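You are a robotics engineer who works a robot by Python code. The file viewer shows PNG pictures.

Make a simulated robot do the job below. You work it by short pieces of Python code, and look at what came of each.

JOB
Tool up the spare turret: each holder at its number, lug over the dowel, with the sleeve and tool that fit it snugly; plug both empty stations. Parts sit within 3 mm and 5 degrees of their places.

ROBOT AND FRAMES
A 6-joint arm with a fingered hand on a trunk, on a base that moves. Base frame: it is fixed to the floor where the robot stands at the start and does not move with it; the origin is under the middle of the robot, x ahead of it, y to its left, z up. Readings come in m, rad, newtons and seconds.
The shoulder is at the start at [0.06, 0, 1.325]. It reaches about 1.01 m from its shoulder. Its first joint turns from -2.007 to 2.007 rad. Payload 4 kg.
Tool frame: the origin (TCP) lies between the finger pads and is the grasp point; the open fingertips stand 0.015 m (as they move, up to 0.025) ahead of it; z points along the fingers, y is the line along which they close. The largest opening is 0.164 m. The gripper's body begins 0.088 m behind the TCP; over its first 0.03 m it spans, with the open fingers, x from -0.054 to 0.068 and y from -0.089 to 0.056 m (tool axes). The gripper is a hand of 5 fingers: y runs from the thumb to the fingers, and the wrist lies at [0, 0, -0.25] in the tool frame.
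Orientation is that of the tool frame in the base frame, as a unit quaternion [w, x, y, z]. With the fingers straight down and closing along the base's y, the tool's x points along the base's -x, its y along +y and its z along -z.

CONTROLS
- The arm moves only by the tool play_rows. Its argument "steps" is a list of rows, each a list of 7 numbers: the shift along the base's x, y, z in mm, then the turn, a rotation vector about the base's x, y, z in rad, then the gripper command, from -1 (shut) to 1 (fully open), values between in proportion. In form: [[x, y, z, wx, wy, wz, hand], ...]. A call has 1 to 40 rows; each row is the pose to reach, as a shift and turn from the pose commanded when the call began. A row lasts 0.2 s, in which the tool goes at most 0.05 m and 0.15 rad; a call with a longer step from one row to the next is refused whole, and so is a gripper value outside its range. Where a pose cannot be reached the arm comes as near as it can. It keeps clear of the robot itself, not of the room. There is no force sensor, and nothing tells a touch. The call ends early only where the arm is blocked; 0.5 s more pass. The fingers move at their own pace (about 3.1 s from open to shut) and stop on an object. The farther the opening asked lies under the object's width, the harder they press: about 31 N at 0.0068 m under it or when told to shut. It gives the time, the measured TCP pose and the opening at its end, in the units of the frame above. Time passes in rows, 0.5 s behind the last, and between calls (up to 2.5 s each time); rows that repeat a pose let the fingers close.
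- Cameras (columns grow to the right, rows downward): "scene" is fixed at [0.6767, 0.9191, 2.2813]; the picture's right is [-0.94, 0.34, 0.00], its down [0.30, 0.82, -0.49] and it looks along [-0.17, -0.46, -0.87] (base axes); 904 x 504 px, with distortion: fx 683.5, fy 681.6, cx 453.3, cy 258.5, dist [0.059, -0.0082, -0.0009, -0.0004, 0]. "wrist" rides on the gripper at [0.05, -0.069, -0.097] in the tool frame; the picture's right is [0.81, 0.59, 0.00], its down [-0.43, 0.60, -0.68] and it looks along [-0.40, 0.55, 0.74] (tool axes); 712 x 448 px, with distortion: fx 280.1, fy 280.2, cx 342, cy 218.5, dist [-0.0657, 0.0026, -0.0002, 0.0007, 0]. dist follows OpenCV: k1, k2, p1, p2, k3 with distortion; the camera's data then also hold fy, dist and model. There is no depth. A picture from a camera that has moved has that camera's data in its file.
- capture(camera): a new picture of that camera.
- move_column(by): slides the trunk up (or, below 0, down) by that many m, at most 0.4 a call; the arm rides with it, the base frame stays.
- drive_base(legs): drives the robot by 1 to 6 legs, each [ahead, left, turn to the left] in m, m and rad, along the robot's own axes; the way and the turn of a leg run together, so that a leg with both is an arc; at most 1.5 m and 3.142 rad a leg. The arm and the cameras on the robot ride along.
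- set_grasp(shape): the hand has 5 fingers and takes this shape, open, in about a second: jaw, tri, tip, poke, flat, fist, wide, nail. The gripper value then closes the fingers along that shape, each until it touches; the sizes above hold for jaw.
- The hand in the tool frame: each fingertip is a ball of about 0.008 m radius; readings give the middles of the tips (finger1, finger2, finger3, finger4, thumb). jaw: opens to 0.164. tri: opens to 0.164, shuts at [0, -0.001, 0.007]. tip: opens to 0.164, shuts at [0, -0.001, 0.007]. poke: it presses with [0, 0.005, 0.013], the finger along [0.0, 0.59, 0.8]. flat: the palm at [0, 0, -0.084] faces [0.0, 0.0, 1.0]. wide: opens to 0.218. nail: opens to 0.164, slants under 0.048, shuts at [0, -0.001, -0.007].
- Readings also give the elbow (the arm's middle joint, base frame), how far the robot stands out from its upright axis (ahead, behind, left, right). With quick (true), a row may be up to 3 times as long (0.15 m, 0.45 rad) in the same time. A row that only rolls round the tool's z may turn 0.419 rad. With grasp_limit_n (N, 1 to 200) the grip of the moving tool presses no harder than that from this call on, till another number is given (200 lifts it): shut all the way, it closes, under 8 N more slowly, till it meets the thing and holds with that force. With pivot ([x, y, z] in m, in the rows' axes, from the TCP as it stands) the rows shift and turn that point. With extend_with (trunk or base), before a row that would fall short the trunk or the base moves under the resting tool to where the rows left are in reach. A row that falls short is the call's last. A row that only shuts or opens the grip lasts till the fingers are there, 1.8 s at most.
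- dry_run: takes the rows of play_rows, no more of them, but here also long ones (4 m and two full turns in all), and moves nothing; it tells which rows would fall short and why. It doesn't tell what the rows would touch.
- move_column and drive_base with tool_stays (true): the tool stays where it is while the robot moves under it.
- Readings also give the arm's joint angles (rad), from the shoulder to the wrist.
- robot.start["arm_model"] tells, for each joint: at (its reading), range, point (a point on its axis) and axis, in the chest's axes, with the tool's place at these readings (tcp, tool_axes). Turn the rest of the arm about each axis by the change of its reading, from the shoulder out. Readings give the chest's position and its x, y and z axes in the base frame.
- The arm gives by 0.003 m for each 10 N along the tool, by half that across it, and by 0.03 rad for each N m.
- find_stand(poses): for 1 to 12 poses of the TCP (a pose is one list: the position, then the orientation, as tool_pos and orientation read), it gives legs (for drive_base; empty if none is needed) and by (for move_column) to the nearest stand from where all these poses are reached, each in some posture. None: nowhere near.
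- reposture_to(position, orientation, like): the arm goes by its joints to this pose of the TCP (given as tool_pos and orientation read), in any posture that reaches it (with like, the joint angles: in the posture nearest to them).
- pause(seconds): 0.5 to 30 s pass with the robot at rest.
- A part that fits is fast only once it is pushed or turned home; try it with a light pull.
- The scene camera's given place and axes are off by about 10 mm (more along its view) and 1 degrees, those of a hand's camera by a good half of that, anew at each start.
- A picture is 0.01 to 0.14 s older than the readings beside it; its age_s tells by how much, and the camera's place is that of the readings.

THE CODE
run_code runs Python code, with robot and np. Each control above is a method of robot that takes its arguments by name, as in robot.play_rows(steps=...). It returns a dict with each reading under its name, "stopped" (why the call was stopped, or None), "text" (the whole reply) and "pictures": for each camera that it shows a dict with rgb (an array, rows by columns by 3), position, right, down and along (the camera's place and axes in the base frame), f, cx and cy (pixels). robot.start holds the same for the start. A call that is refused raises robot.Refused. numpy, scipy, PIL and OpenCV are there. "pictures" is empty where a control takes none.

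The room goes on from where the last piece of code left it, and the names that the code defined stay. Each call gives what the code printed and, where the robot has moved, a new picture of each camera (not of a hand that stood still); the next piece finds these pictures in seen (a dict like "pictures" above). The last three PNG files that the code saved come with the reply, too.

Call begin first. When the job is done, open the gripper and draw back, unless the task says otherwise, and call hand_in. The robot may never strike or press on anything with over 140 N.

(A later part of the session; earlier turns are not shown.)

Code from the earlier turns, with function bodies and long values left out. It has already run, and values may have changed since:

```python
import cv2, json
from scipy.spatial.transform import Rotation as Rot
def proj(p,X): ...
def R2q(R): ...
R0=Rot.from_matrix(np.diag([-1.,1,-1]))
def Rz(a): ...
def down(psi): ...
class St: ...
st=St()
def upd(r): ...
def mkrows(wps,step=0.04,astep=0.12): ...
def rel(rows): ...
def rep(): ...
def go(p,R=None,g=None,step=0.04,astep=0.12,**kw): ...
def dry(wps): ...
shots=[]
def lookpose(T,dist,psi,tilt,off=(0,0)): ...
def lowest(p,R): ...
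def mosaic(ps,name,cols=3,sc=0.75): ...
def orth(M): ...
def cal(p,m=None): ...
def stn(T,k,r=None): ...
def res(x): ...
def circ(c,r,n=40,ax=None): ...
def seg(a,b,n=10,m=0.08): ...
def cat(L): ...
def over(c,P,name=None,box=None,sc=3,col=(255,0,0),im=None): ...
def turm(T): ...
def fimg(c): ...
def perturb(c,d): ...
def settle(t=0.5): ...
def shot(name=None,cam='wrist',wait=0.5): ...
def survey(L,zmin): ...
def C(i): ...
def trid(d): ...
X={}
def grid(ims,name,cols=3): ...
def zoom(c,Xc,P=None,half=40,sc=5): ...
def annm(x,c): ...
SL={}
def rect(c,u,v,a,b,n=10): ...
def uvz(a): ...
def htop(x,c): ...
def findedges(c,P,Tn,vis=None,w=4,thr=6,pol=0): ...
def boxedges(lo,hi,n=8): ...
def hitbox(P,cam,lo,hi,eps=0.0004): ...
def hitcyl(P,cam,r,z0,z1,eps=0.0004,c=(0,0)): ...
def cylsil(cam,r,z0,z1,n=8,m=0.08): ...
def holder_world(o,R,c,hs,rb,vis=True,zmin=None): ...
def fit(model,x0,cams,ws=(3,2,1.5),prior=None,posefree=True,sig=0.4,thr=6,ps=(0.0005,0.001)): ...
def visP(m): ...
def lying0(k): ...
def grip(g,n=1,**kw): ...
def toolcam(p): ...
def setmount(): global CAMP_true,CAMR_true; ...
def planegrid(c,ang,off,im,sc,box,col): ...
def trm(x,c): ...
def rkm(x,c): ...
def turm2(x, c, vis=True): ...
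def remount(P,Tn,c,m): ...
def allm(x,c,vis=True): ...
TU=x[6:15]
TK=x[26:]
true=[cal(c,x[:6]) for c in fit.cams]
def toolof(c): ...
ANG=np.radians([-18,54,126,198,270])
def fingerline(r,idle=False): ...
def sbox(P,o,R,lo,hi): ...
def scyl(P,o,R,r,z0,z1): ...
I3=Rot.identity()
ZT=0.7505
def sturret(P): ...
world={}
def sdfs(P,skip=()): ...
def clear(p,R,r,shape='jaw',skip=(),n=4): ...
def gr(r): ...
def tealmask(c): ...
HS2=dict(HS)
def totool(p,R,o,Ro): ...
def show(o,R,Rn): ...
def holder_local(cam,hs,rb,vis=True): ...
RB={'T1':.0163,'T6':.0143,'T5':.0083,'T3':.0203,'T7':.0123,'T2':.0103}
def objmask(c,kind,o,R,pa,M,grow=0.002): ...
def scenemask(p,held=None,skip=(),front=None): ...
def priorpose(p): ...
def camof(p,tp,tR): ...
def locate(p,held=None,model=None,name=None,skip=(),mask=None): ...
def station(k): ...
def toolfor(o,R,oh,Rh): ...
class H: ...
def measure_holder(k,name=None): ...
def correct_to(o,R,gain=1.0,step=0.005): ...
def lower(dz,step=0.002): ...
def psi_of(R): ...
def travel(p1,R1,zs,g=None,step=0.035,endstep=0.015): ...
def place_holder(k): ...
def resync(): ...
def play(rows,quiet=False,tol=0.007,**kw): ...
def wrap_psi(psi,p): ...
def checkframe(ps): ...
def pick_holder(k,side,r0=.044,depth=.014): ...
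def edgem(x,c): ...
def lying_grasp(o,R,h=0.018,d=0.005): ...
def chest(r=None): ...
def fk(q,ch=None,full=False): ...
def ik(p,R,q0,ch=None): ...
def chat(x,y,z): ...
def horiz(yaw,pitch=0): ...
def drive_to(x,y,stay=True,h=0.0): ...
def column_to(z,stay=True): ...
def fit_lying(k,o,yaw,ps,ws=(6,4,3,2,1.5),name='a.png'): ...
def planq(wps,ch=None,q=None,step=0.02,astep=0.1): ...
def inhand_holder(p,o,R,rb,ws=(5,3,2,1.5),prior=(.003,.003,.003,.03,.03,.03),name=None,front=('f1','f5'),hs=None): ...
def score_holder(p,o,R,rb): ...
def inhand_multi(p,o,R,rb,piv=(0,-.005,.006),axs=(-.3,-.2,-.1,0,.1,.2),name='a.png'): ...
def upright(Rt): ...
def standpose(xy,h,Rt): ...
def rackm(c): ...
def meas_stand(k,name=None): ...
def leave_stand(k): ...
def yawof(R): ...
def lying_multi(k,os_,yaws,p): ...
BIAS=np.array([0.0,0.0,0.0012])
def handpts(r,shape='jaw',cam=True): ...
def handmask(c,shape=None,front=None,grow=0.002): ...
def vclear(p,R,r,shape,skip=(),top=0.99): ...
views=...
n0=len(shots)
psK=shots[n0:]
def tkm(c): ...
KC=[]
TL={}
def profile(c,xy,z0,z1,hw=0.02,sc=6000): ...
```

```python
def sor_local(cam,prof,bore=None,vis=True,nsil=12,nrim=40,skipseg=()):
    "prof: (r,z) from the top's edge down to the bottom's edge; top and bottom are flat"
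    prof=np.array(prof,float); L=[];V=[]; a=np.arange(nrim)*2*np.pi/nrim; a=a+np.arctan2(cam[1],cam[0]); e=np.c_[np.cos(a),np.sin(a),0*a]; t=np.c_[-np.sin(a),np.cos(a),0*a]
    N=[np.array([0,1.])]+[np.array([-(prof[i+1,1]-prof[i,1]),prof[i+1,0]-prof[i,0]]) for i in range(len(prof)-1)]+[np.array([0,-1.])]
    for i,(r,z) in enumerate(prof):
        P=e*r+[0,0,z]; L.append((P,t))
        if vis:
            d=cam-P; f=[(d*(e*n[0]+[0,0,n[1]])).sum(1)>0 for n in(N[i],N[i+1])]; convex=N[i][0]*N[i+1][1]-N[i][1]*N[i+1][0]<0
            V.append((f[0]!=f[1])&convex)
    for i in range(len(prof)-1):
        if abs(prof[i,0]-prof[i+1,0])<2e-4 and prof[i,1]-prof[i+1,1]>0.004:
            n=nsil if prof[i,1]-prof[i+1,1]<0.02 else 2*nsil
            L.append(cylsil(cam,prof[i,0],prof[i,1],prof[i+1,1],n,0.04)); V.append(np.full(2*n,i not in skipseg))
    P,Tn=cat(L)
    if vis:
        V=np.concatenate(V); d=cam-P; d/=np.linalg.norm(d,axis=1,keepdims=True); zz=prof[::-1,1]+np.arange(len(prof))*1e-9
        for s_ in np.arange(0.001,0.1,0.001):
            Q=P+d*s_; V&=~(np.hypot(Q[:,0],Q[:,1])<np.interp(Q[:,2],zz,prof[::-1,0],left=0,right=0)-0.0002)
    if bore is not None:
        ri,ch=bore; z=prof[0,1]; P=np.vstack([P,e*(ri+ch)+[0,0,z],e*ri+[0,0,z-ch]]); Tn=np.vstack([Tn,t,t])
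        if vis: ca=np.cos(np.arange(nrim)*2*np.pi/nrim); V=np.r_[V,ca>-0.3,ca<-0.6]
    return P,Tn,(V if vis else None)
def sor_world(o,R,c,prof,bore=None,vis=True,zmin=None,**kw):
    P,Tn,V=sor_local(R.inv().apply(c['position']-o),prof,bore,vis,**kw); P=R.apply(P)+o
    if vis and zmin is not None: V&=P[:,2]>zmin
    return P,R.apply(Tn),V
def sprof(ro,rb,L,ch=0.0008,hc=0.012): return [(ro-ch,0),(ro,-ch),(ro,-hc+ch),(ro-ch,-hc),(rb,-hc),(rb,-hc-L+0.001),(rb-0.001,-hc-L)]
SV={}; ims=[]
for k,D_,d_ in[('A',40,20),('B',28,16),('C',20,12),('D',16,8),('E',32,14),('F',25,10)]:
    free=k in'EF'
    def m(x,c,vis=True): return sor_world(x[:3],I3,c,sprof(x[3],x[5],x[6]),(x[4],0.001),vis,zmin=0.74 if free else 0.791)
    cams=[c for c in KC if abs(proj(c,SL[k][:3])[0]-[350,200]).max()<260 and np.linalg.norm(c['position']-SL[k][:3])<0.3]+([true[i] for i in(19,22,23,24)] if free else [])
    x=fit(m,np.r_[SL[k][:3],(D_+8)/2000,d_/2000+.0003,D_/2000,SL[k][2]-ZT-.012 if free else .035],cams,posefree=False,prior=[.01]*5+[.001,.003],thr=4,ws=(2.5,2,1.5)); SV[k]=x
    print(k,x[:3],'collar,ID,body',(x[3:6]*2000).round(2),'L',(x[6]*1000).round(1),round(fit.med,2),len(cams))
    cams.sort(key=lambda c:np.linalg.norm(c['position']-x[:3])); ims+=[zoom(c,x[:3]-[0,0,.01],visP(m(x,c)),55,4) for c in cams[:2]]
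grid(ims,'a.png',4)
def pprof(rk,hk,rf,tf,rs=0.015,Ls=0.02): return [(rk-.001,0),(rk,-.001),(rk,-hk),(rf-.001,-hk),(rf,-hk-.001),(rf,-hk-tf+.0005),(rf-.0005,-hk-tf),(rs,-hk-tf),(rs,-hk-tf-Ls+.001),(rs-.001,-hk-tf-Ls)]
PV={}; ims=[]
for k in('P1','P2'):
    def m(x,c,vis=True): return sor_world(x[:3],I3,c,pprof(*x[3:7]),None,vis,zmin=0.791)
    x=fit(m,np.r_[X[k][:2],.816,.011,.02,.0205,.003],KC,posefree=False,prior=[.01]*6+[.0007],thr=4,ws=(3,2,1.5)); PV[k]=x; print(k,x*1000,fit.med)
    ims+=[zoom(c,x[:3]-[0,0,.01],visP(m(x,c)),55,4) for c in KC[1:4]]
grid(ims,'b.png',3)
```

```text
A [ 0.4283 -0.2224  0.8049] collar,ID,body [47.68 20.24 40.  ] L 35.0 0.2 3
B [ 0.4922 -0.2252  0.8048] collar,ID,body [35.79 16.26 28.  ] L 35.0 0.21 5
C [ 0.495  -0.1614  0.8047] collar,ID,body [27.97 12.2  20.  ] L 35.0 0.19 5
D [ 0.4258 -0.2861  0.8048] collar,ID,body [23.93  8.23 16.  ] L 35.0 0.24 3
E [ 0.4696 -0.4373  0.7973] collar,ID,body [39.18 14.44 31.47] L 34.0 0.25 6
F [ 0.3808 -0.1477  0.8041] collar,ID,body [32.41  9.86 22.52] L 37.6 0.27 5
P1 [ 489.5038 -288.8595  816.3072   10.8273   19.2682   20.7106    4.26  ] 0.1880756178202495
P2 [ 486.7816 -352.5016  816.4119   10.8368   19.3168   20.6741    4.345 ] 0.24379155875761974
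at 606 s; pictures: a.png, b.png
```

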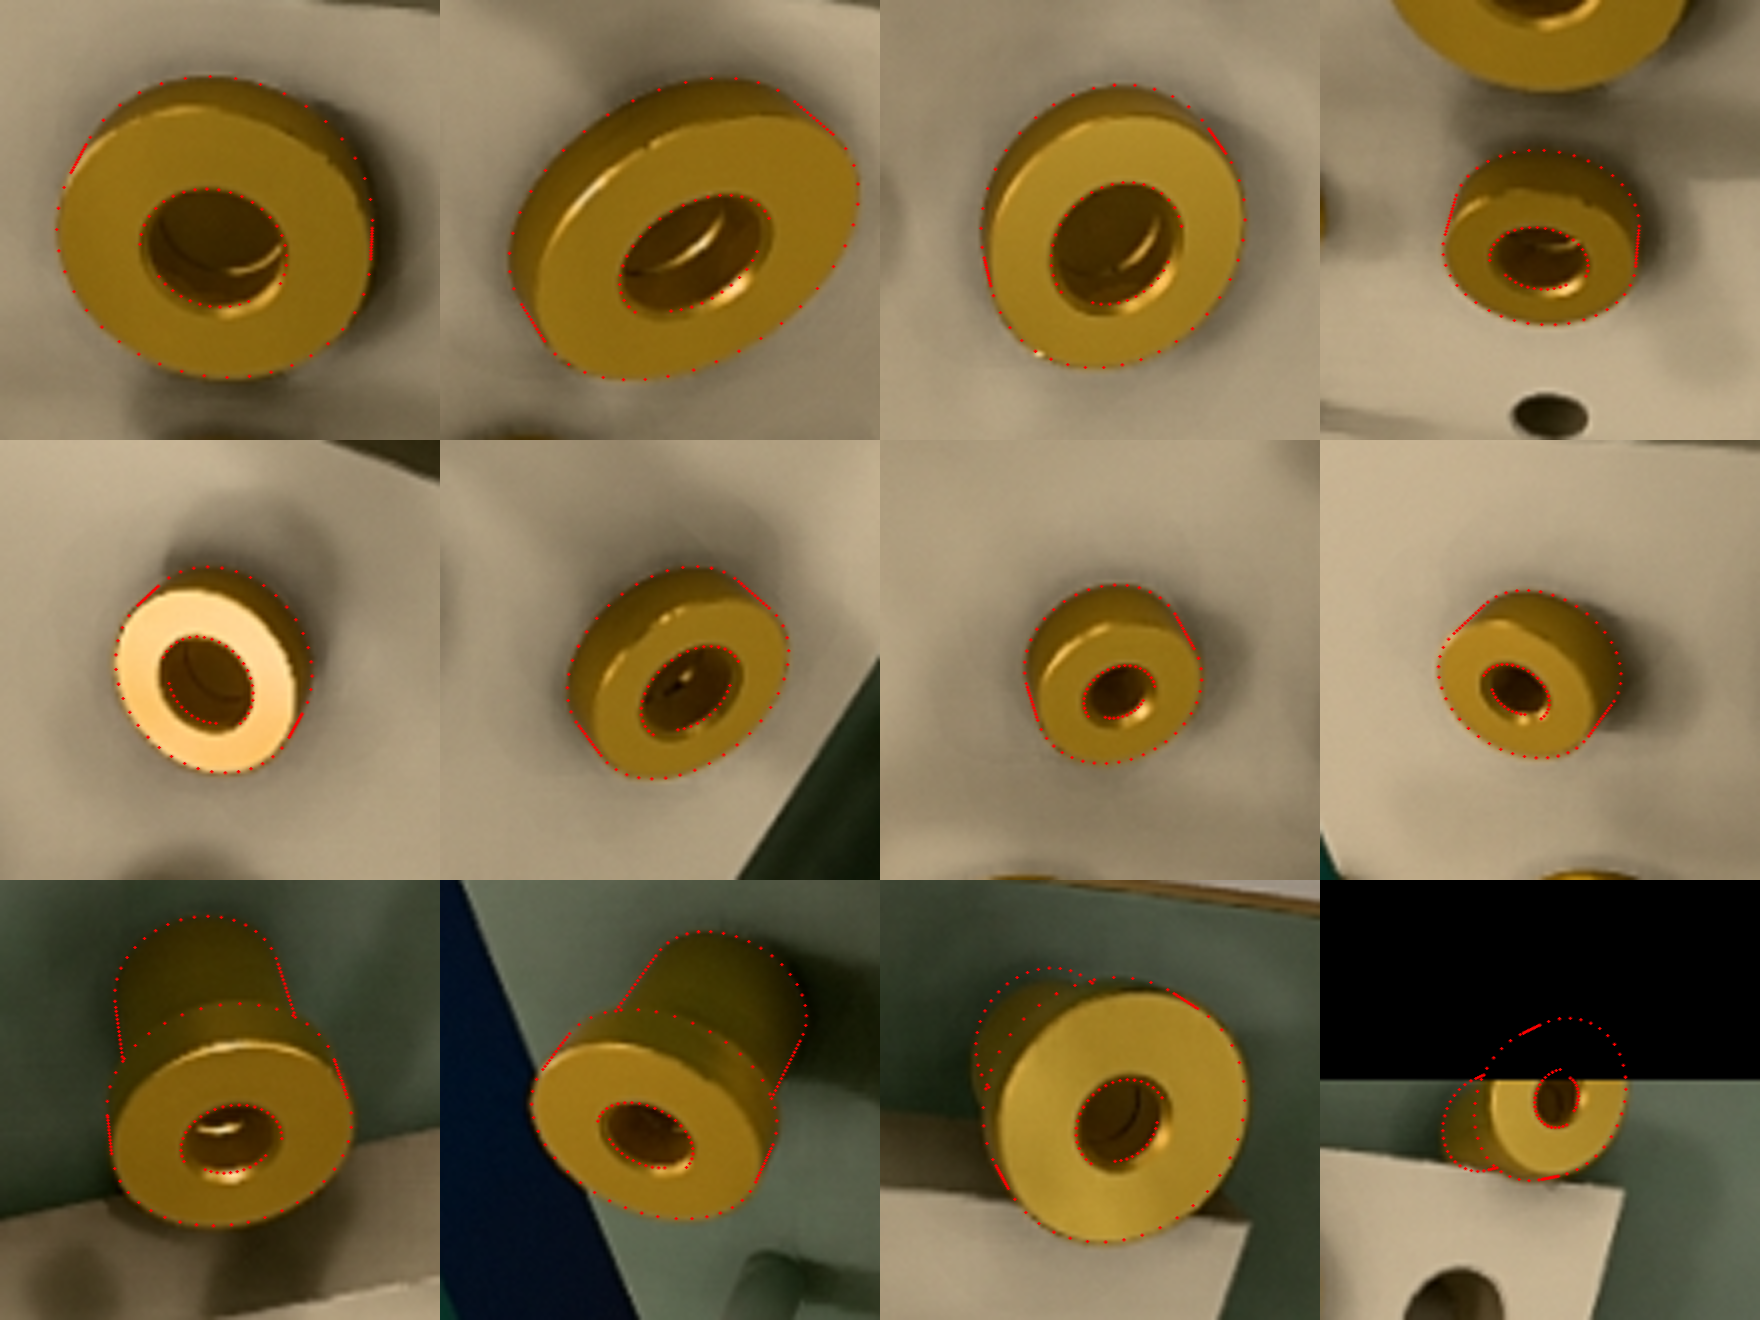

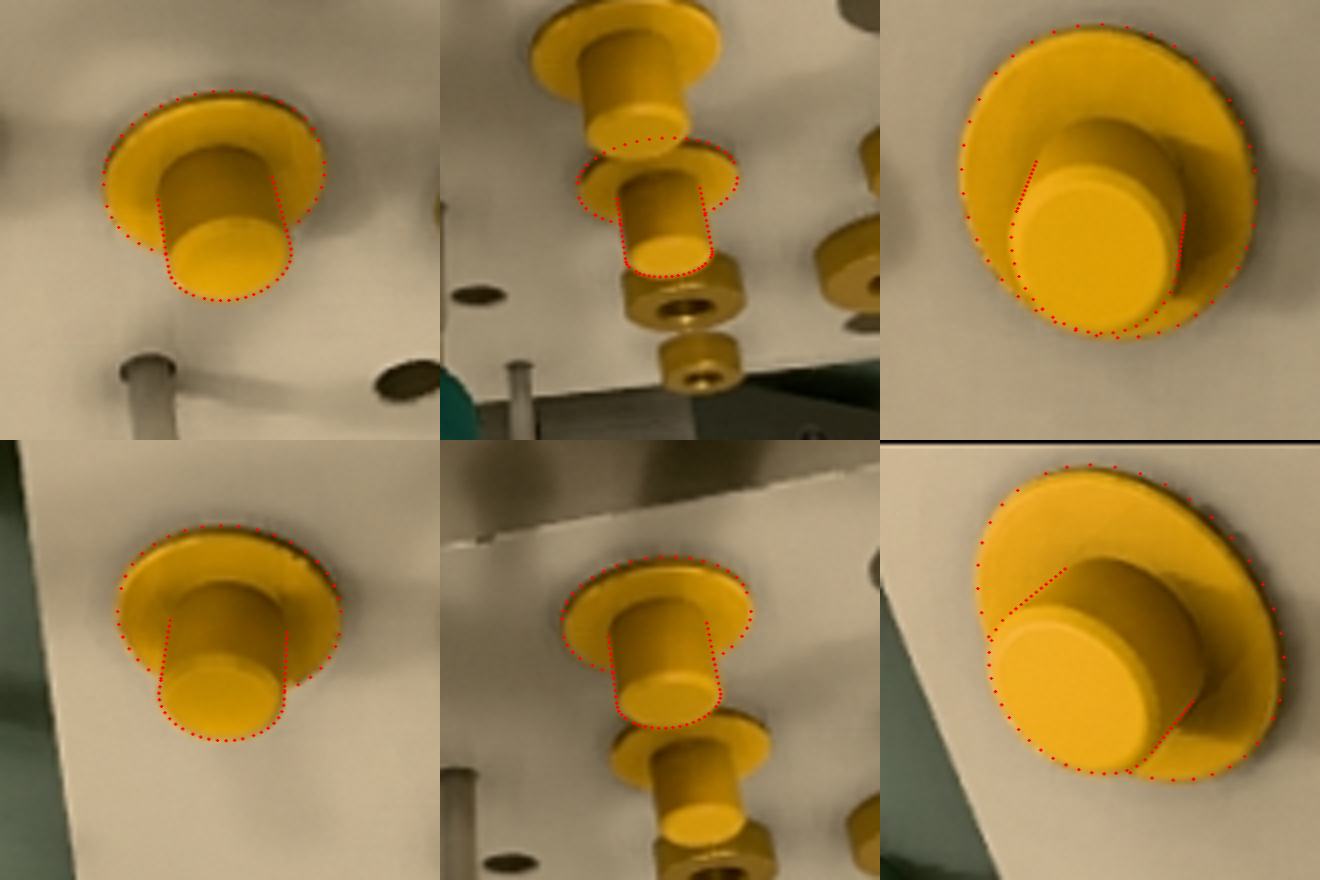

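```python
PART={}
for k,D_,d_,to in[('A',40,20,'T3'),('B',28,16,'T6'),('C',20,12,'T2'),('D',16,8,'T5'),('E',32,14,'T1'),('F',25,10,'T7')]:
    PART[k]=dict(ro=(D_+7.8)/2000,rb=D_/2000-.0001,L=0.034,bore=(d_/2000+.0001,.001),to=to)
    world[k]=('cyl',SV[k][:3].copy(),I3,[((D_+8)/2000,-.012,0),(D_/2000,-.047,0)])
def prof(k):
    P=PART[k]
    return P['prof'] if 'prof' in P else sprof(P['ro'],P['rb'],P['L'])
for k in('P1','P2'): world[k]=('cyl',PV[k][:3].copy(),I3,[(.011,-.02,0),(.021,-.024,-.02)])
TOP={'mill':.885,'csink':.848,'reamer':.894,'drill':.899,'tap':.865,'cdrill':.849}
for k in TL: world[k]=('cyl',np.r_[TL[k][:2],TOP[k]],I3,[(TL[k][2],.7505-TOP[k],0)]+([(.0135,-.024,0)] if k=='csink' else []))
def bestpsi(p,r,shape,skip,pref=None,top=None,extra=None,ignore=()):
    out=[]; c=wrap_psi(0,p)
    bx,by,bh=st.last['robot x, y, heading']; mid=-1.571+np.arctan2(p[1]-by,p[0]-bx-0.06)
    for psi in mid+np.arange(-2.7,2.71,0.1):
        cl=clear(p,down(psi),r,shape,tuple(skip)+tuple(ignore),1)[0]
        out.append((min(cl[0],14)-(0.3*abs(psi-(mid if pref is None else pref))),psi,cl))
    out.sort(key=lambda t:-t[0])
    for sc,psi,cl in out[:12]:
        v=vclear(p,down(psi),r,shape,tuple(skip)+tuple(ignore),top or p[2]+0.13)
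        if v[0]>min(cl[0],14)-1.5: return psi,v
    return out[0][1],v
def tiltR(a): return Rot.from_rotvec([a[0],a[1],0])
def inhand_sor(p,k,o,R,ws=(5,3,2,1.5),prior=(.003,.003,.003,.03,.03),name=None,front=('f1','f5'),zcut=None,mask=None):
    c=toolcam(p); c['mask']=handmask(p,front=front,grow=0.001) if mask is None else mask; pf=prof(k); bore=PART[k].get('bore')
    def m(x,c,vis=True):
        P,Tn,V=sor_world(x[:3],tiltR(x[3:5])*R,c,pf,bore,vis,skipseg=PART[k].get('skipseg',()))
        if vis and zcut is not None: V&=P[:,2]<zcut
        return P,Tn,V
    x=fit(m,np.r_[o,0,0],[c],ws=ws,prior=prior,posefree=False,thr=4)
    if name:
        P,Tn,V=m(x,c); idx,e,n=findedges(c,P,Tn,V,w=1.5,thr=4); uv=proj(c,P[V]); box=(*(uv.min(0)-35),*(uv.max(0)+35)); im=over(c,P[V],box=box,sc=4); over(c,e,name,box=box,sc=4,col=(0,255,0),im=im)
    return x[:3],tiltR(x[3:5])*R
UP=R0.inv()  # part frame in the tool frame when upright
def show2(o,R): print('  in hand mm',(o*1000).round(2),'tilt mrad',(-R.apply([0,0,1.])[:2]*1000).round(1),'med',round(fit.med,2),'n',fit.n,'sd',(fit.sd*1000).round(2))
def hover_part(k,zg,r0,shape='tri',h=0.035,support=('toolrack',),zs=0.96,pref=None,pri=(.003,.003,.003,.004,.004)):
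    "zg: depth of the tips' middles under the part's top"
    o=world[k][1]; pg=o+[0,0,-zg+.007]
    psi,v=bestpsi(pg,r0,shape,(k,),ignore=support,pref=pref); Rg=down(psi); print(k,'psi',round(psi,2),v); assert v[0]>2.5
    if st.last['shape']!=shape: upd(robot.set_grasp(shape=shape)); st.g=1
    travel(pg+[0,0,h]-BIAS,Rg,zs,gr(r0)); grip(gr(r0)); p=shot()
    H.oh0=np.array([0,0,.007-zg]); H.zcut=None if 'toolrack' not in support else o[2]-0.792
    a,b=inhand_sor(p,k,H.oh0+[0,0,h],UP,ws=(8,5,3,2,1.5),prior=pri,name='a.png',front=None,zcut=None if H.zcut is None else H.oh0[2]+h+H.zcut); show2(a,b); H.oh,H.Rh=a,b
BIAS=np.array([0.0,0.0,0.0018])
hover_part('E',0.007,.020+.008+.005,support=())
```

```text
E psi -2.68 (7.0, 'toolrack', 'f1t')
  in hand mm [ 0.09  1.18 36.69] tilt mrad [-0.5  4.5] med 0.22 n 99 sd [0.08 0.12 0.23 2.13 2.14]
at 613 s; pictures: scene, wrist, a.png
```

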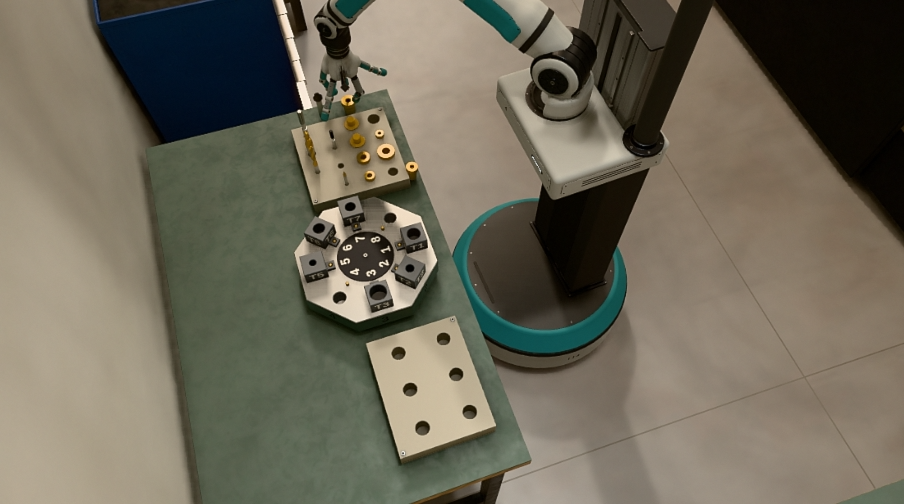

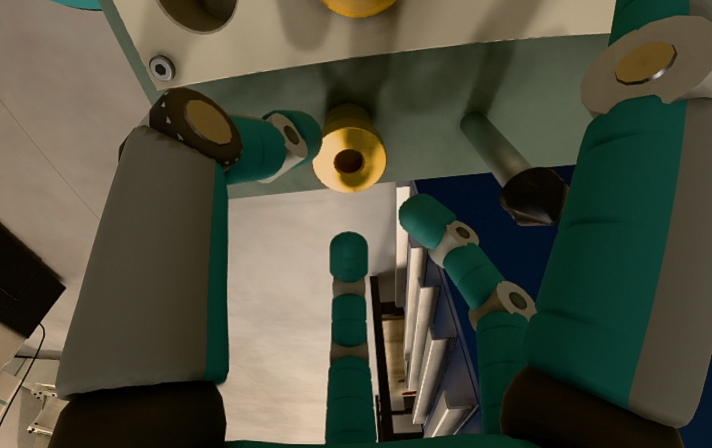

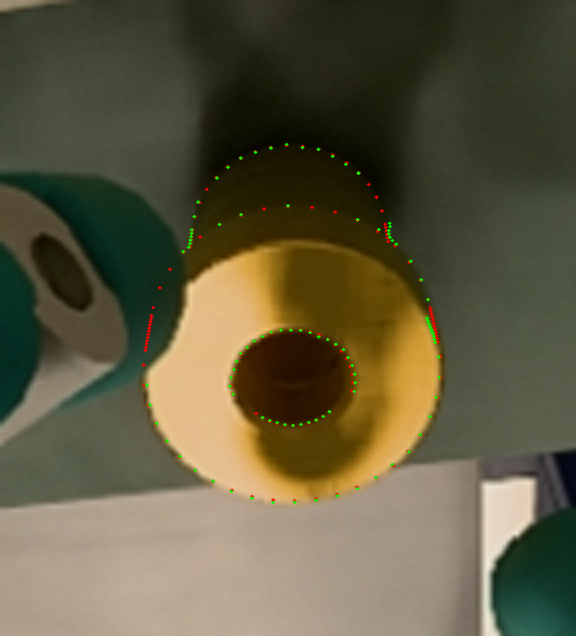

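```python
def descend_part(k,zg,pri=(.003,.003,.003,.004,.004)):
    H.oh0=np.array([0,0,.007-zg]); d=st.R.apply(H.oh-H.oh0); assert np.hypot(*d[:2])<0.005
    go(st.p+d+[0,0,.003],st.R,step=0.007,quiet=True); p=shot()
    zc=lambda z: None if H.zcut is None else z+H.zcut
    a,b=inhand_sor(p,k,H.oh0+[0,0,.003],UP,prior=pri,zcut=zc(H.oh0[2]+.003)); show2(a,b); d=st.R.apply(a-H.oh0); assert np.linalg.norm(d)<0.006
    go(st.p+d,st.R,step=0.002,quiet=True); p=shot()
    H.oh,H.Rh=inhand_sor(p,k,H.oh0,UP,prior=pri,zcut=zc(H.oh0[2]),name='a.png'); show2(H.oh,H.Rh)
def close_lift(k,N,h=0.06,g=-1):
    grip(g,3,grasp_limit_n=N); p=shot(); print('  gap',p['gap'],(np.array(p['tips'])[[1,2,4]]*1000).round(1).tolist())
    a,b=inhand_sor(p,k,H.oh,H.Rh,zcut=None if H.zcut is None else H.oh[2]+H.zcut); show2(a,b)
    pc=st.p.copy(); play(mkrows([(pc+[0,0,.009],None,None,0.003),(pc+[0,0,h],None,None,0.007)]),quiet=True); p=shot()
    H.oh,H.Rh=inhand_sor(p,k,a,b,name='b.png'); show2(H.oh,H.Rh); print('  gap',p['gap'],(np.array(p['tips'])[[1,2,4]]*1000).round(1).tolist())
descend_part('E',.0045); close_lift('E',12,h=0.03)
```

```text
in hand mm [-0.49  0.31  4.94] tilt mrad [2.5 9.1] med 0.23 n 117 sd [0.06 0.09 0.14 1.9  1.76]
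  in hand mm [ 0.18 -0.44  2.86] tilt mrad [2.1 7.4] med 0.21 n 112 sd [0.06 0.08 0.14 1.87 1.74]
  gap 0.0345 [[13.7, 20.2, 5.8], [-15.7, 20.2, 6.8], [-0.4, -25.1, 6.2]]
  in hand mm [-0.    0.4   2.63] tilt mrad [ 0.6 12.1] med 0.25 n 94 sd [0.08 0.11 0.16 2.54 2.09]
  in hand mm [0.39 0.21 2.67] tilt mrad [-6.3 12.3] med 0.17 n 101 sd [0.07 0.1  0.16 2.29 1.91]
  gap 0.0343 [[15.6, 19.8, 7.4], [-15.7, 20.2, 6.8], [0.2, -25.7, 7.2]]
at 621 s; pictures: scene, wrist, a.png, b.png
```

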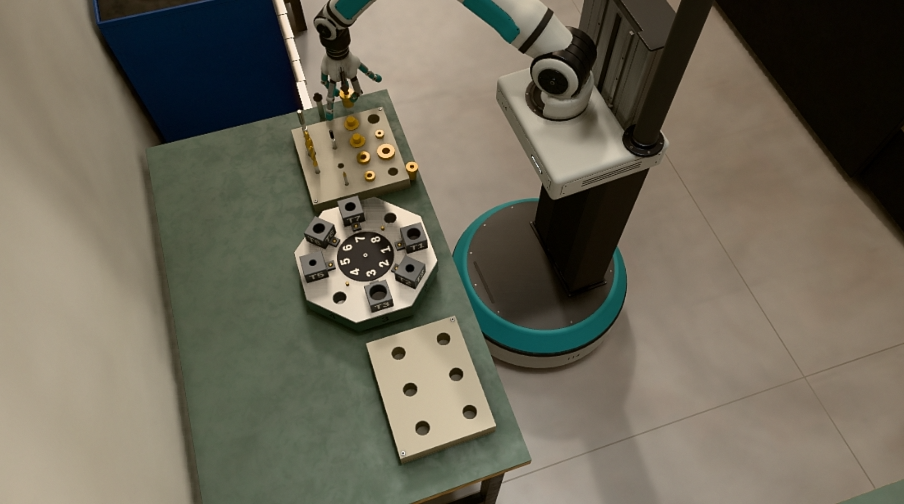

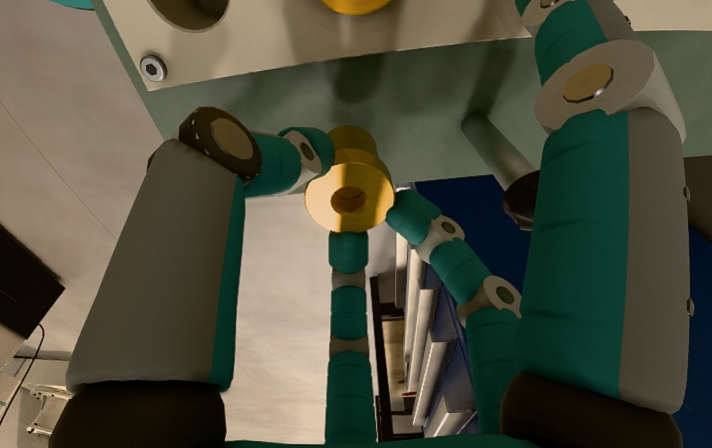

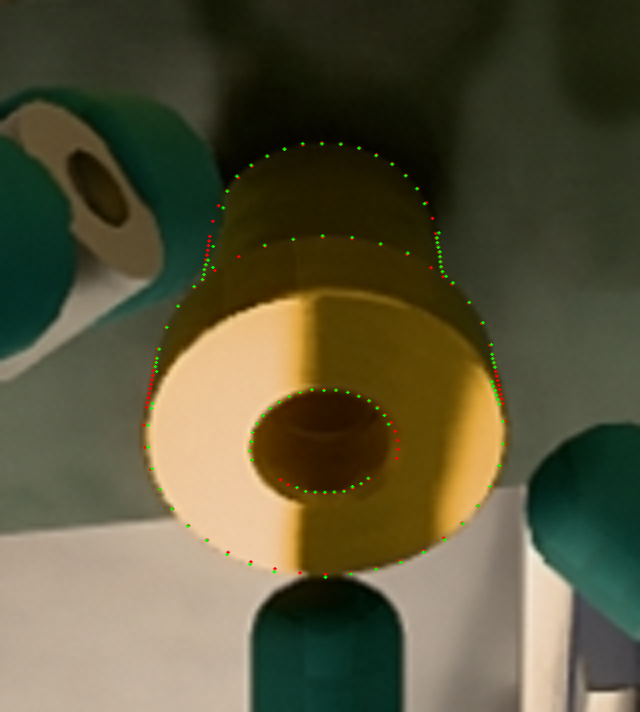

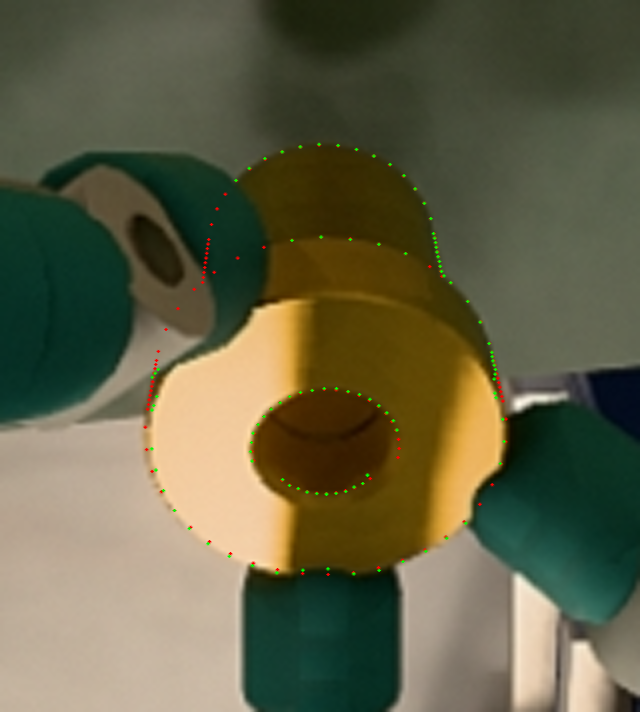

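```python
print(st.last['fingertips'])
def sceneM(c):
    L=[turm2(TU,c)]
    for j in('T1','T2','T3','T5','T6','T7'):
        o,R=world[j][1:3]; P,Tn,V=holder_world(o,R,c,HS2,RB[j],True,zmin=0.84); L.append((P,Tn,V))
    P,Tn=cat(L); V=np.concatenate([l[2] for l in L]); n0=len(L[0][0]); own=np.concatenate([np.full(len(l[0]),i) for i,l in enumerate(L)])
    for i,j in enumerate(('T1','T2','T3','T5','T6','T7')):
        o,R=world[j][1:3]; cam=R.inv().apply(c['position']-o); Q=R.inv().apply(P-o)
        V&=~((own!=i+1)&(hitbox(Q,cam,[-.029,-.029,0],[.029,.029,.044])|hitbox(Q,cam,[0,-.012,0],[.05,.012,.012])))
    return P,Tn,V
def heldshape(k):
    pf=np.array(prof(k)); return ('cyl',H.oh,H.Rh,[(max(pf[i,0],pf[i+1,0]),pf[i+1,1],pf[i,1]) for i in range(len(pf)-1)])
def partmask(p,held,skip=()):
    c=camof(p,*priorpose(p)); M=(handmask(p)|tealmask(p)).astype(np.uint8)
    for k,v in world.items():
        if k not in skip and v[0]=='cyl' and np.hypot(*(v[1]-TU[:3])[:2])<0.15: objmask(c,*v,M,0.001)
    if held is not None: objmask(toolcam(p),*held,M,0.001)
    return M.astype(bool)
def locate2(p,mask,name=None):
    tp,tR=priorpose(p); c=camof(p,tp,tR); c['mask']=mask; a=sceneM(c)
    fit(lambda x,c,vis=True:a,[0.],[c],ws=(3,2,1.5),ps=(0.0009,0.0022),sig=0.6); c2=fit.cams[0]; tp2,tR2=toolof(c2); H.loc='loc n %d med %.2f dp %s'%(fit.n,fit.med,((tp2-tp)*1000).round(1))
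    return tp2,tR2,c2
def measure_sleeve(k,name=None,zcut=True):
    p=shot(); j=PART[k]['to']; o,R=world[j][1:3]
    zc=priorpose(p)[0][2]-(o[2]+.042)
    H.oh,H.Rh=inhand_sor(p,k,H.oh,H.Rh,ws=(4,2,1.5),zcut=zc-0.001); m1=(round(fit.med,2),fit.n)
    mask=partmask(p,heldshape(k)); tp,tR,c=locate2(p,mask)
    def m(x,c,vis=True): return holder_world(x[:3],Rz(x[3])*R,c,HS2,RB[j],vis,zmin=0.83)
    x=fit(m,np.r_[o,0],[c],ws=(2,1.5),prior=[.0006,.0006,.0003,.01],posefree=False,thr=3.5,sig=0.6); H.tgt=x[:3]+[0,0,.042]
    H.o,H.R,H.tp=tp+tR.apply(H.oh),tR*H.Rh,tp; Lt=-prof(k)[-1][1]; H.tip=H.o+H.R.apply([0,0,-Lt])
    print('  in hand',(H.oh*1000).round(1),m1,'| tip err',((H.tip-H.tgt)*1000).round(2),'top err',((H.o-H.tgt)*1000).round(2),'axis',(H.R.apply([0,0,1.])[:2]*1000).round(1),'| holder shift',((x[:3]-o)*1000).round(1),H.loc,'gap',p['gap'])
    if name:
        uv=proj(c,H.tgt)[0]; box=(uv[0]-120,uv[1]-110,uv[0]+120,uv[1]+150); im=over(c,visP(m(x,c)),box=box,sc=4); over(c,visP(sor_world(H.o,H.R,c,prof(k),PART[k].get('bore'))),name,box=box,sc=4,col=(0,255,255),im=im)
def axis_fix(R):
    z=R.apply([0,0,1.]); return Rot.from_rotvec(np.cross(z,[0,0,1.]))
def carry(k,tgt,h,Lt,rrel,shape='tri',zs=0.99,seat=0.0,skip=()):
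    "bring the held part's lower end h over tgt; seat: height of its top over tgt when home"
    pg=tgt+[0,0,seat+H.oh[2]]; psi,v=bestpsi(pg,rrel,shape,skip,pref=wrap_psi(psi_of(st.R),st.p)); print('place psi',round(psi,2),v); assert v[0]>2.5
    Rt=axis_fix(down(psi)*H.Rh)*down(psi); pt=tgt+[0,0,Lt+h]-Rt.apply(H.oh); travel(pt-BIAS,Rt,zs)
def steer(h,gain=0.8,rg=0.7,step=0.004):
    "move the lower end to h over the target"
    dR=Rot.from_rotvec(axis_fix(H.R).as_rotvec()*rg); e=H.tgt+[0,0,h]-H.tip; e[:2]*=gain
    newtp=H.tip+e+dR.apply(H.tp-H.tip); go(st.p+newtp-H.tp,dR*st.R,step=step,quiet=True)
del world['E']
go(st.p+[0,0,.03],st.R,step=0.01,quiet=True)
carry('E',world['T1'][1]+[0,0,.042],.015,.046,.033,seat=.012,skip=('T1',)); measure_sleeve('E','a.png')
```

```text
[[0.0901, -0.0279, 0.0052], [0.0156, 0.0198, 0.0074], [-0.0157, 0.0202, 0.0068], [-0.095, -0.0311, 0.0028], [0.0002, -0.0257, 0.0072]]
place psi -2.65 (18.0, 'T2', 'f1t')
  in hand [ 0.5 -0.2  2.8] (np.float64(0.18), 101) | tip err [ 1.06 -0.19 14.76] top err [ 0.99  0.34 60.76] axis [-1.6 11.5] | holder shift [-0.  -0.1  0. ] loc n 188 med 0.25 dp [0.1 0.3 0.6] gap 0.0344
at 629 s; pictures: scene, wrist, a.png
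```

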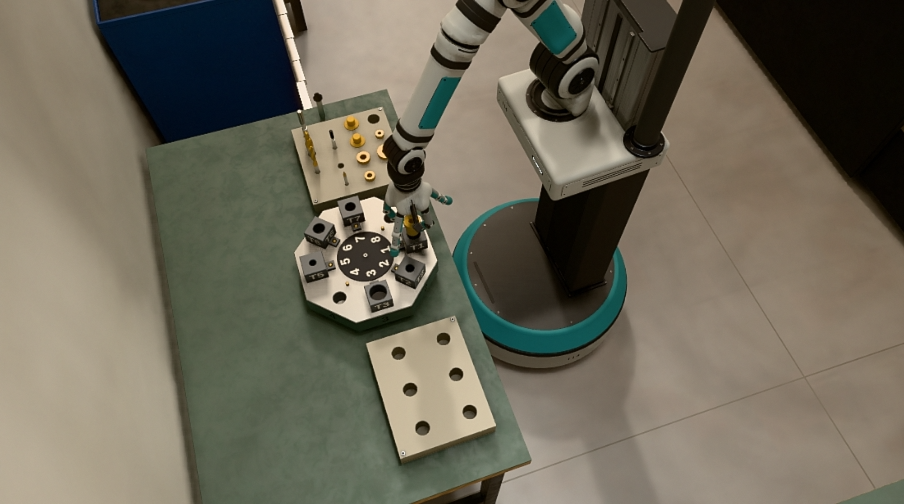

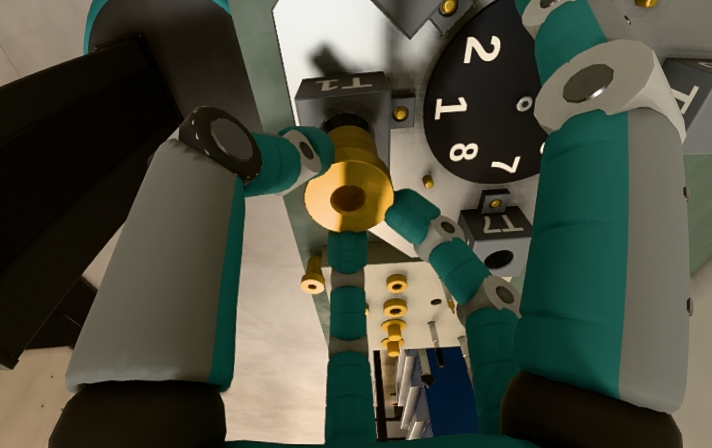

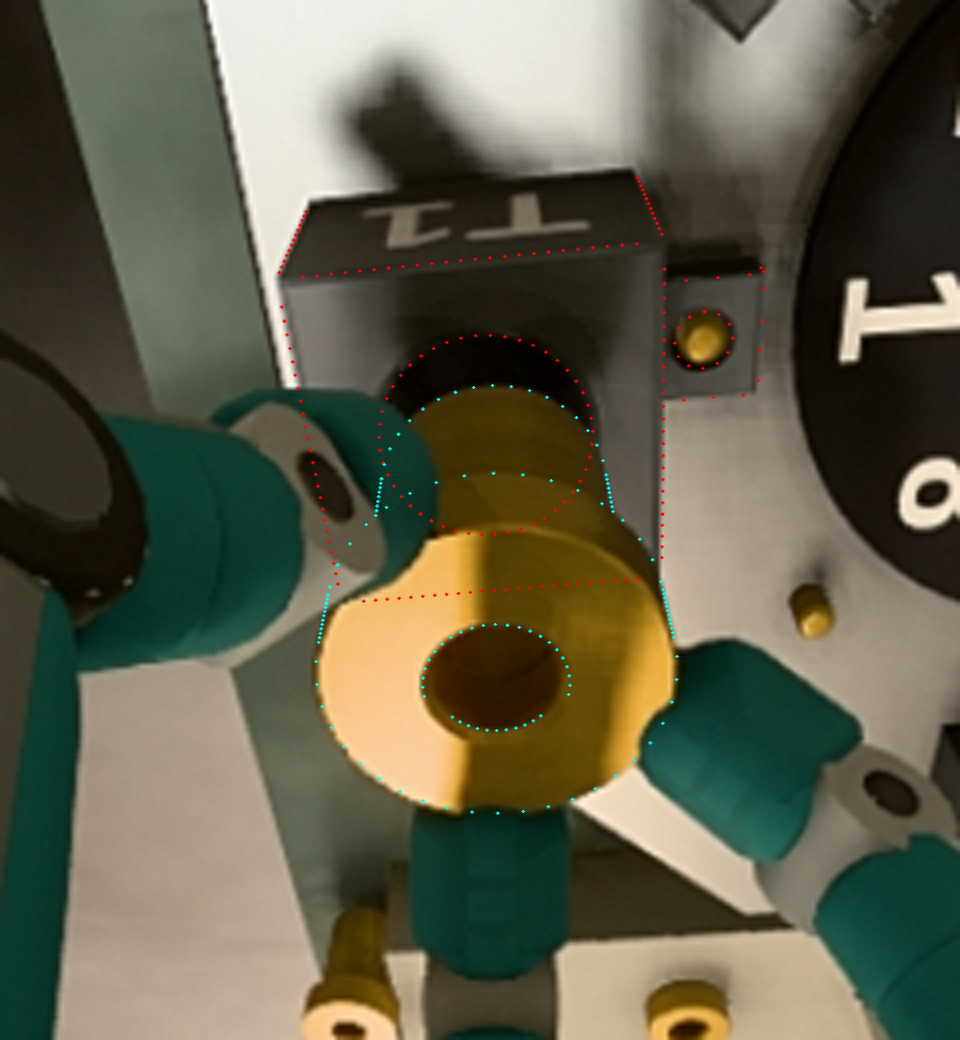

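```python
_handpts=handpts
def handpts(r,shape='jaw',cam=True):
    P,Rr,lab=_handpts(r,shape,cam)
    if shape=='tri' and cam:
        for L in(np.array([[.093,.0055],[.092,-.015],[.081,-.047],[.048,-.092]]),np.array([[.107,-.001],[.099,-.02],[.083,-.048],[.048,-.092]])):
          for i in(0,3):
            for j,n in enumerate((3,4,4)):
                for t in np.arange(n)/n:
                    q=L[j]*(1-t)+L[j+1]*t; P=np.vstack([P,[q[0]*np.cos(ANG[i]),q[0]*np.sin(ANG[i]),q[1]]]); Rr=np.r_[Rr,.008+.001*j]; lab.append('f%ds'%(i+1))
    return P,Rr,lab
def handmask(c,shape=None,front=None,grow=0.002):
    tips=np.array(c['tips']); rs=np.hypot(tips[:,0],tips[:,1]); shape=shape or ('wide' if rs[1]>0.1 else 'tri' if rs[0]>0.105 else 'jaw')
    P,Rr,lab=_handpts(np.clip(rs,.008,.1),shape,cam=False); tc=toolcam(c); M=np.zeros(c['rgb'].shape[:2],np.uint8)
    dirs=Rot.random(60,random_state=1).apply([0,0,1.])
    for i in range(len(P)-1):
        if lab[i][:2]!=lab[i+1][:2] or (front is not None and lab[i][:2] not in front): continue
        g=grow+(0.002 if lab[i][:2]=='f1' else 0)
        Q=np.vstack([P[i]+dirs*(Rr[i]+g),P[i+1]+dirs*(Rr[i+1]+g)]); z=(Q-tc['position'])@tc['along']
        Q=Q[z>0.35*np.linalg.norm(Q-tc['position'],axis=1)]
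        if len(Q)>3: cv2.fillConvexPoly(M,cv2.convexHull(np.round(proj(tc,Q)).astype(np.int32)),1)
    return M.astype(bool)
def insert_sleeve(k):
    P=PART[k]; Lt=.012+P['L']
    steer(.004); measure_sleeve(k)
    for i in range(3):
        e=np.hypot(*(H.tip-H.tgt)[:2]); t=np.hypot(*H.R.apply([0,0,1.])[:2])
        if e<0.0007 and t<0.012: break
        steer(.003,0.6,0.6); measure_sleeve(k,'a.png')
    steer(.001,0.5,0.3); z0=H.oh[2]; lower(.008,0.0015); measure_sleeve(k,'a.png'); assert H.tip[2]-H.tgt[2]<-0.005
    steer(-.02,0.4,0.3,step=0.002); measure_sleeve(k); assert H.tip[2]-H.tgt[2]<-0.018
    lower(H.o[2]-H.tgt[2]-.012-.0005,0.002); measure_sleeve(k,'a.png')
def release_sleeve(k):
    P=PART[k]; grip(gr(P['ro']+.008+.004),2); measure_sleeve(k,'b.png')
    world[k]=('cyl',np.r_[H.tgt[:2],H.tgt[2]+.012],I3,[(P['ro'],-.012,0)]); go(st.p+[0,0,.04],st.R,step=0.008,quiet=True)
carry('E',world['T1'][1]+[0,0,.042],.015,.046,.033,seat=.012,skip=('T1',),zs=0.93); measure_sleeve('E')
insert_sleeve('E')
```

```text
place psi -2.85 (16.4, 'T2', 'f1s')
  in hand [0.4 0.5 3.5] (np.float64(0.29), 111) | tip err [ 1.05 -0.13 14.11] top err [ 1.09 -0.66 60.11] axis [  0.8 -11.5] | holder shift [-0.2 -0.1  0.1] loc n 184 med 0.37 dp [ 0.2  0.4 -0.3] gap 0.0344
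  in hand [0.4 0.3 3.3] (np.float64(0.3), 106) | tip err [-0.09  0.24  3.5 ] top err [ 0.02  0.32 49.5 ] axis [2.4 1.6] | holder shift [-0.2 -0.2  0.1] loc n 139 med 0.29 dp [-0.6 -0.1 -0.3] gap 0.0344
  in hand [0.3 1.1 4. ] (np.float64(0.38), 87) | tip err [ 1.24 -2.15 -7.3 ] top err [ 0.07 -0.84 38.67] axis [-25.4  28.6] | holder shift [-0.2 -0.  -0.1] loc n 120 med 0.29 dp [-0.4 -0.1 -0.7] gap 0.0343
  in hand [0.2 1.2 4.1] (np.float64(0.39), 80) | tip err [ -0.72  -2.03 -19.65] top err [-0.44 -0.72 26.33] axis [ 5.9 28.5] | holder shift [-0.2 -0.1  0. ] loc n 80 med 0.30 dp [-0.4  0.6 -0.3] gap 0.0343
  in hand [-0.4  2.   5.5] (np.float64(0.31), 68) | tip err [ -2.09  -3.   -34.81] top err [-0.57 -1.11 11.13] axis [33.1 41.1] | holder shift [-0.1 -0.4 -0.4] loc n 73 med 0.21 dp [0.2 1.1 0.1] gap 0.0345
at 639 s; pictures: scene, wrist, a.png
```

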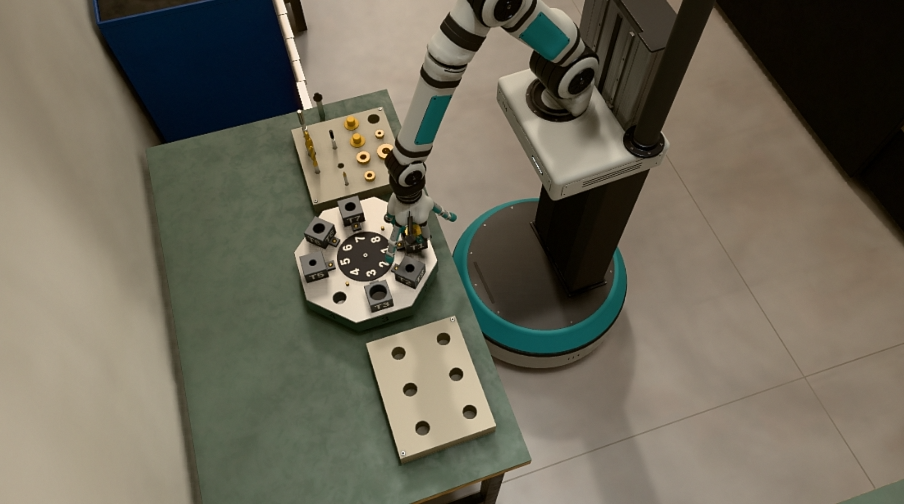

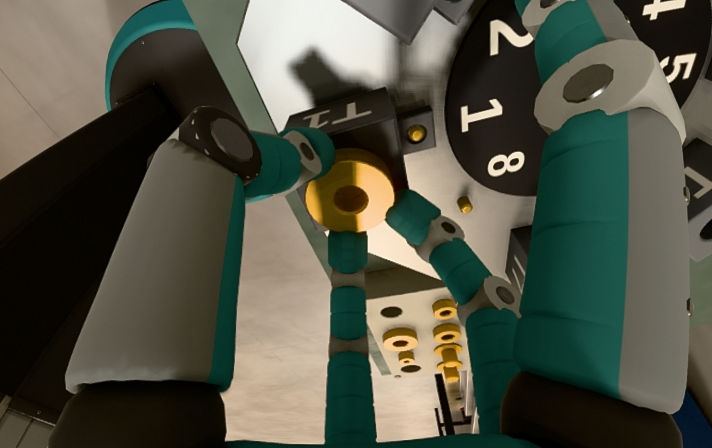

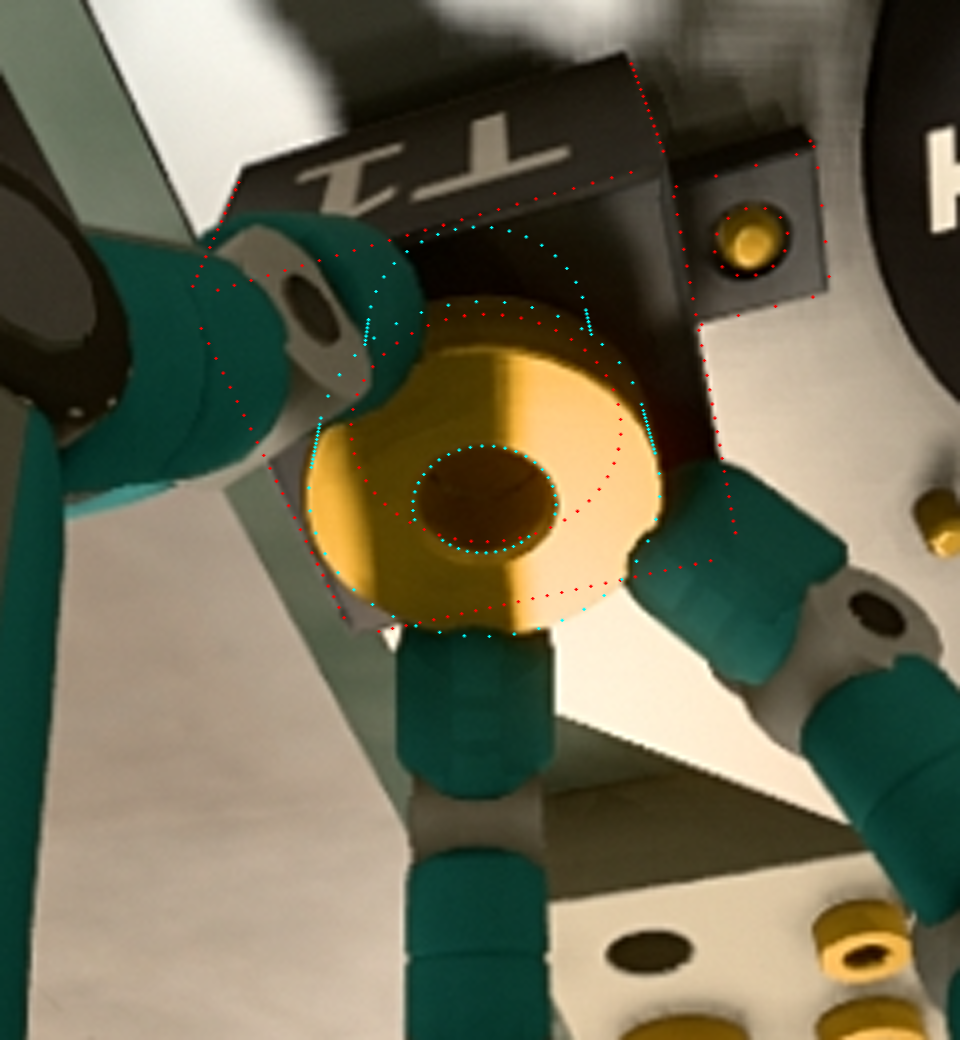

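```python
def measure_sleeve(k,name=None,inside=False):
    p=shot(); j=PART[k]['to']; o,R=world[j][1:3]
    zc=priorpose(p)[0][2]-(o[2]+.042)
    if inside: H.oh,H.Rh=inhand_sor(p,k,*H.ref,ws=(3,2,1.5),zcut=zc-0.001,prior=(.0007,.0007,.00015,.002,.002))
    else: H.oh,H.Rh=inhand_sor(p,k,*H.ref,ws=(4,2,1.5),zcut=zc-0.001,prior=(.001,.001,.0003,.015,.015))
    m1=(round(float(fit.med),2),fit.n)
    mask=partmask(p,heldshape(k)); tp,tR,c=locate2(p,mask)
    def m(x,c,vis=True): return holder_world(x[:3],Rz(x[3])*R,c,HS2,RB[j],vis,zmin=0.83)
    x=fit(m,np.r_[o,0],[c],ws=(2,1.5),prior=[.0006,.0006,.0003,.01],posefree=False,thr=3.5,sig=0.6); H.tgt=x[:3]+[0,0,.042]
    H.o,H.R,H.tp=tp+tR.apply(H.oh),tR*H.Rh,tp; Lt=-prof(k)[-1][1]; H.tip=H.o+H.R.apply([0,0,-Lt])
    print('  in hand',(H.oh*1000).round(1),m1,'| tip err',((H.tip-H.tgt)*1000).round(2),'top err',((H.o-H.tgt)*1000).round(2),'axis',(H.R.apply([0,0,1.])[:2]*1000).round(1),'| push %.1f'%((st.mp-st.p)[2]*1000),H.loc,'gap',p['gap'])
    if name:
        uv=proj(c,H.tgt)[0]; box=(uv[0]-120,uv[1]-110,uv[0]+120,uv[1]+150); im=over(c,visP(m(x,c)),box=box,sc=4); over(c,visP(sor_world(H.o,H.R,c,prof(k),PART[k].get('bore'),zmin=H.tgt[2])),name,box=box,sc=4,col=(0,255,255),im=im)
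def insert_sleeve(k):
    steer(.004); measure_sleeve(k)
    for i in range(3):
        e=np.hypot(*(H.tip-H.tgt)[:2]); t=np.hypot(*H.R.apply([0,0,1.])[:2])
        if e<0.0007 and t<0.014: break
        steer(.003,0.6,0.5); measure_sleeve(k,'a.png')
    H.ref=(H.oh,H.Rh); steer(.001,0.5,0.0); lower(.008,0.0015); measure_sleeve(k,'a.png',True); assert H.tip[2]-H.tgt[2]<-0.005
    lower(H.o[2]-H.tgt[2]-.012-.004,0.0025); measure_sleeve(k,None,True); assert H.o[2]-H.tgt[2]<0.018
    lower(H.o[2]-H.tgt[2]-.012+.0005,0.0015); measure_sleeve(k,'a.png',True); assert H.o[2]-H.tgt[2]<0.0137
def release_sleeve(k):
    P=PART[k]; grip(gr(P['ro']+.008+.004),2); measure_sleeve(k,'b.png',True)
    world[k]=('cyl',np.r_[H.tgt[:2],H.tgt[2]+.012],I3,[(P['ro'],-.012,0)]); go(st.p+[0,0,.04],st.R,step=0.008,quiet=True)
H.ref=(np.array([.0004,0.0,.0029]),UP); measure_sleeve('E',None,True)
lower(H.o[2]-H.tgt[2]-.012+.0005,0.001); measure_sleeve('E','a.png',True); release_sleeve('E')
```

```text
in hand [0.7 0.5 3. ] (0.52, 75) | tip err [ -0.31   1.79 -32.37] top err [-0.06  0.49 13.61] axis [  5.4 -28.3] | push 1.7 loc n 69 med 0.23 dp [0.2 1.1 0.1] gap 0.0345
  in hand [0.6 0.8 3. ] (0.48, 75) | tip err [ -0.41   1.67 -33.34] top err [-0.19  0.34 12.64] axis [  4.8 -28.9] | push 2.9 loc n 66 med 0.19 dp [0.2 0.4 0.3] gap 0.0342
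  in hand [0.9 0.3 3.2] (0.53, 83) | tip err [  0.03   2.49 -32.94] top err [ 0.17  1.18 13.04] axis [  3.  -28.4] | push 3.4 loc n 79 med 0.27 dp [0.1 0.4 0.3] gap 0.0474
at 644 s; pictures: scene, wrist, a.png, b.png
```

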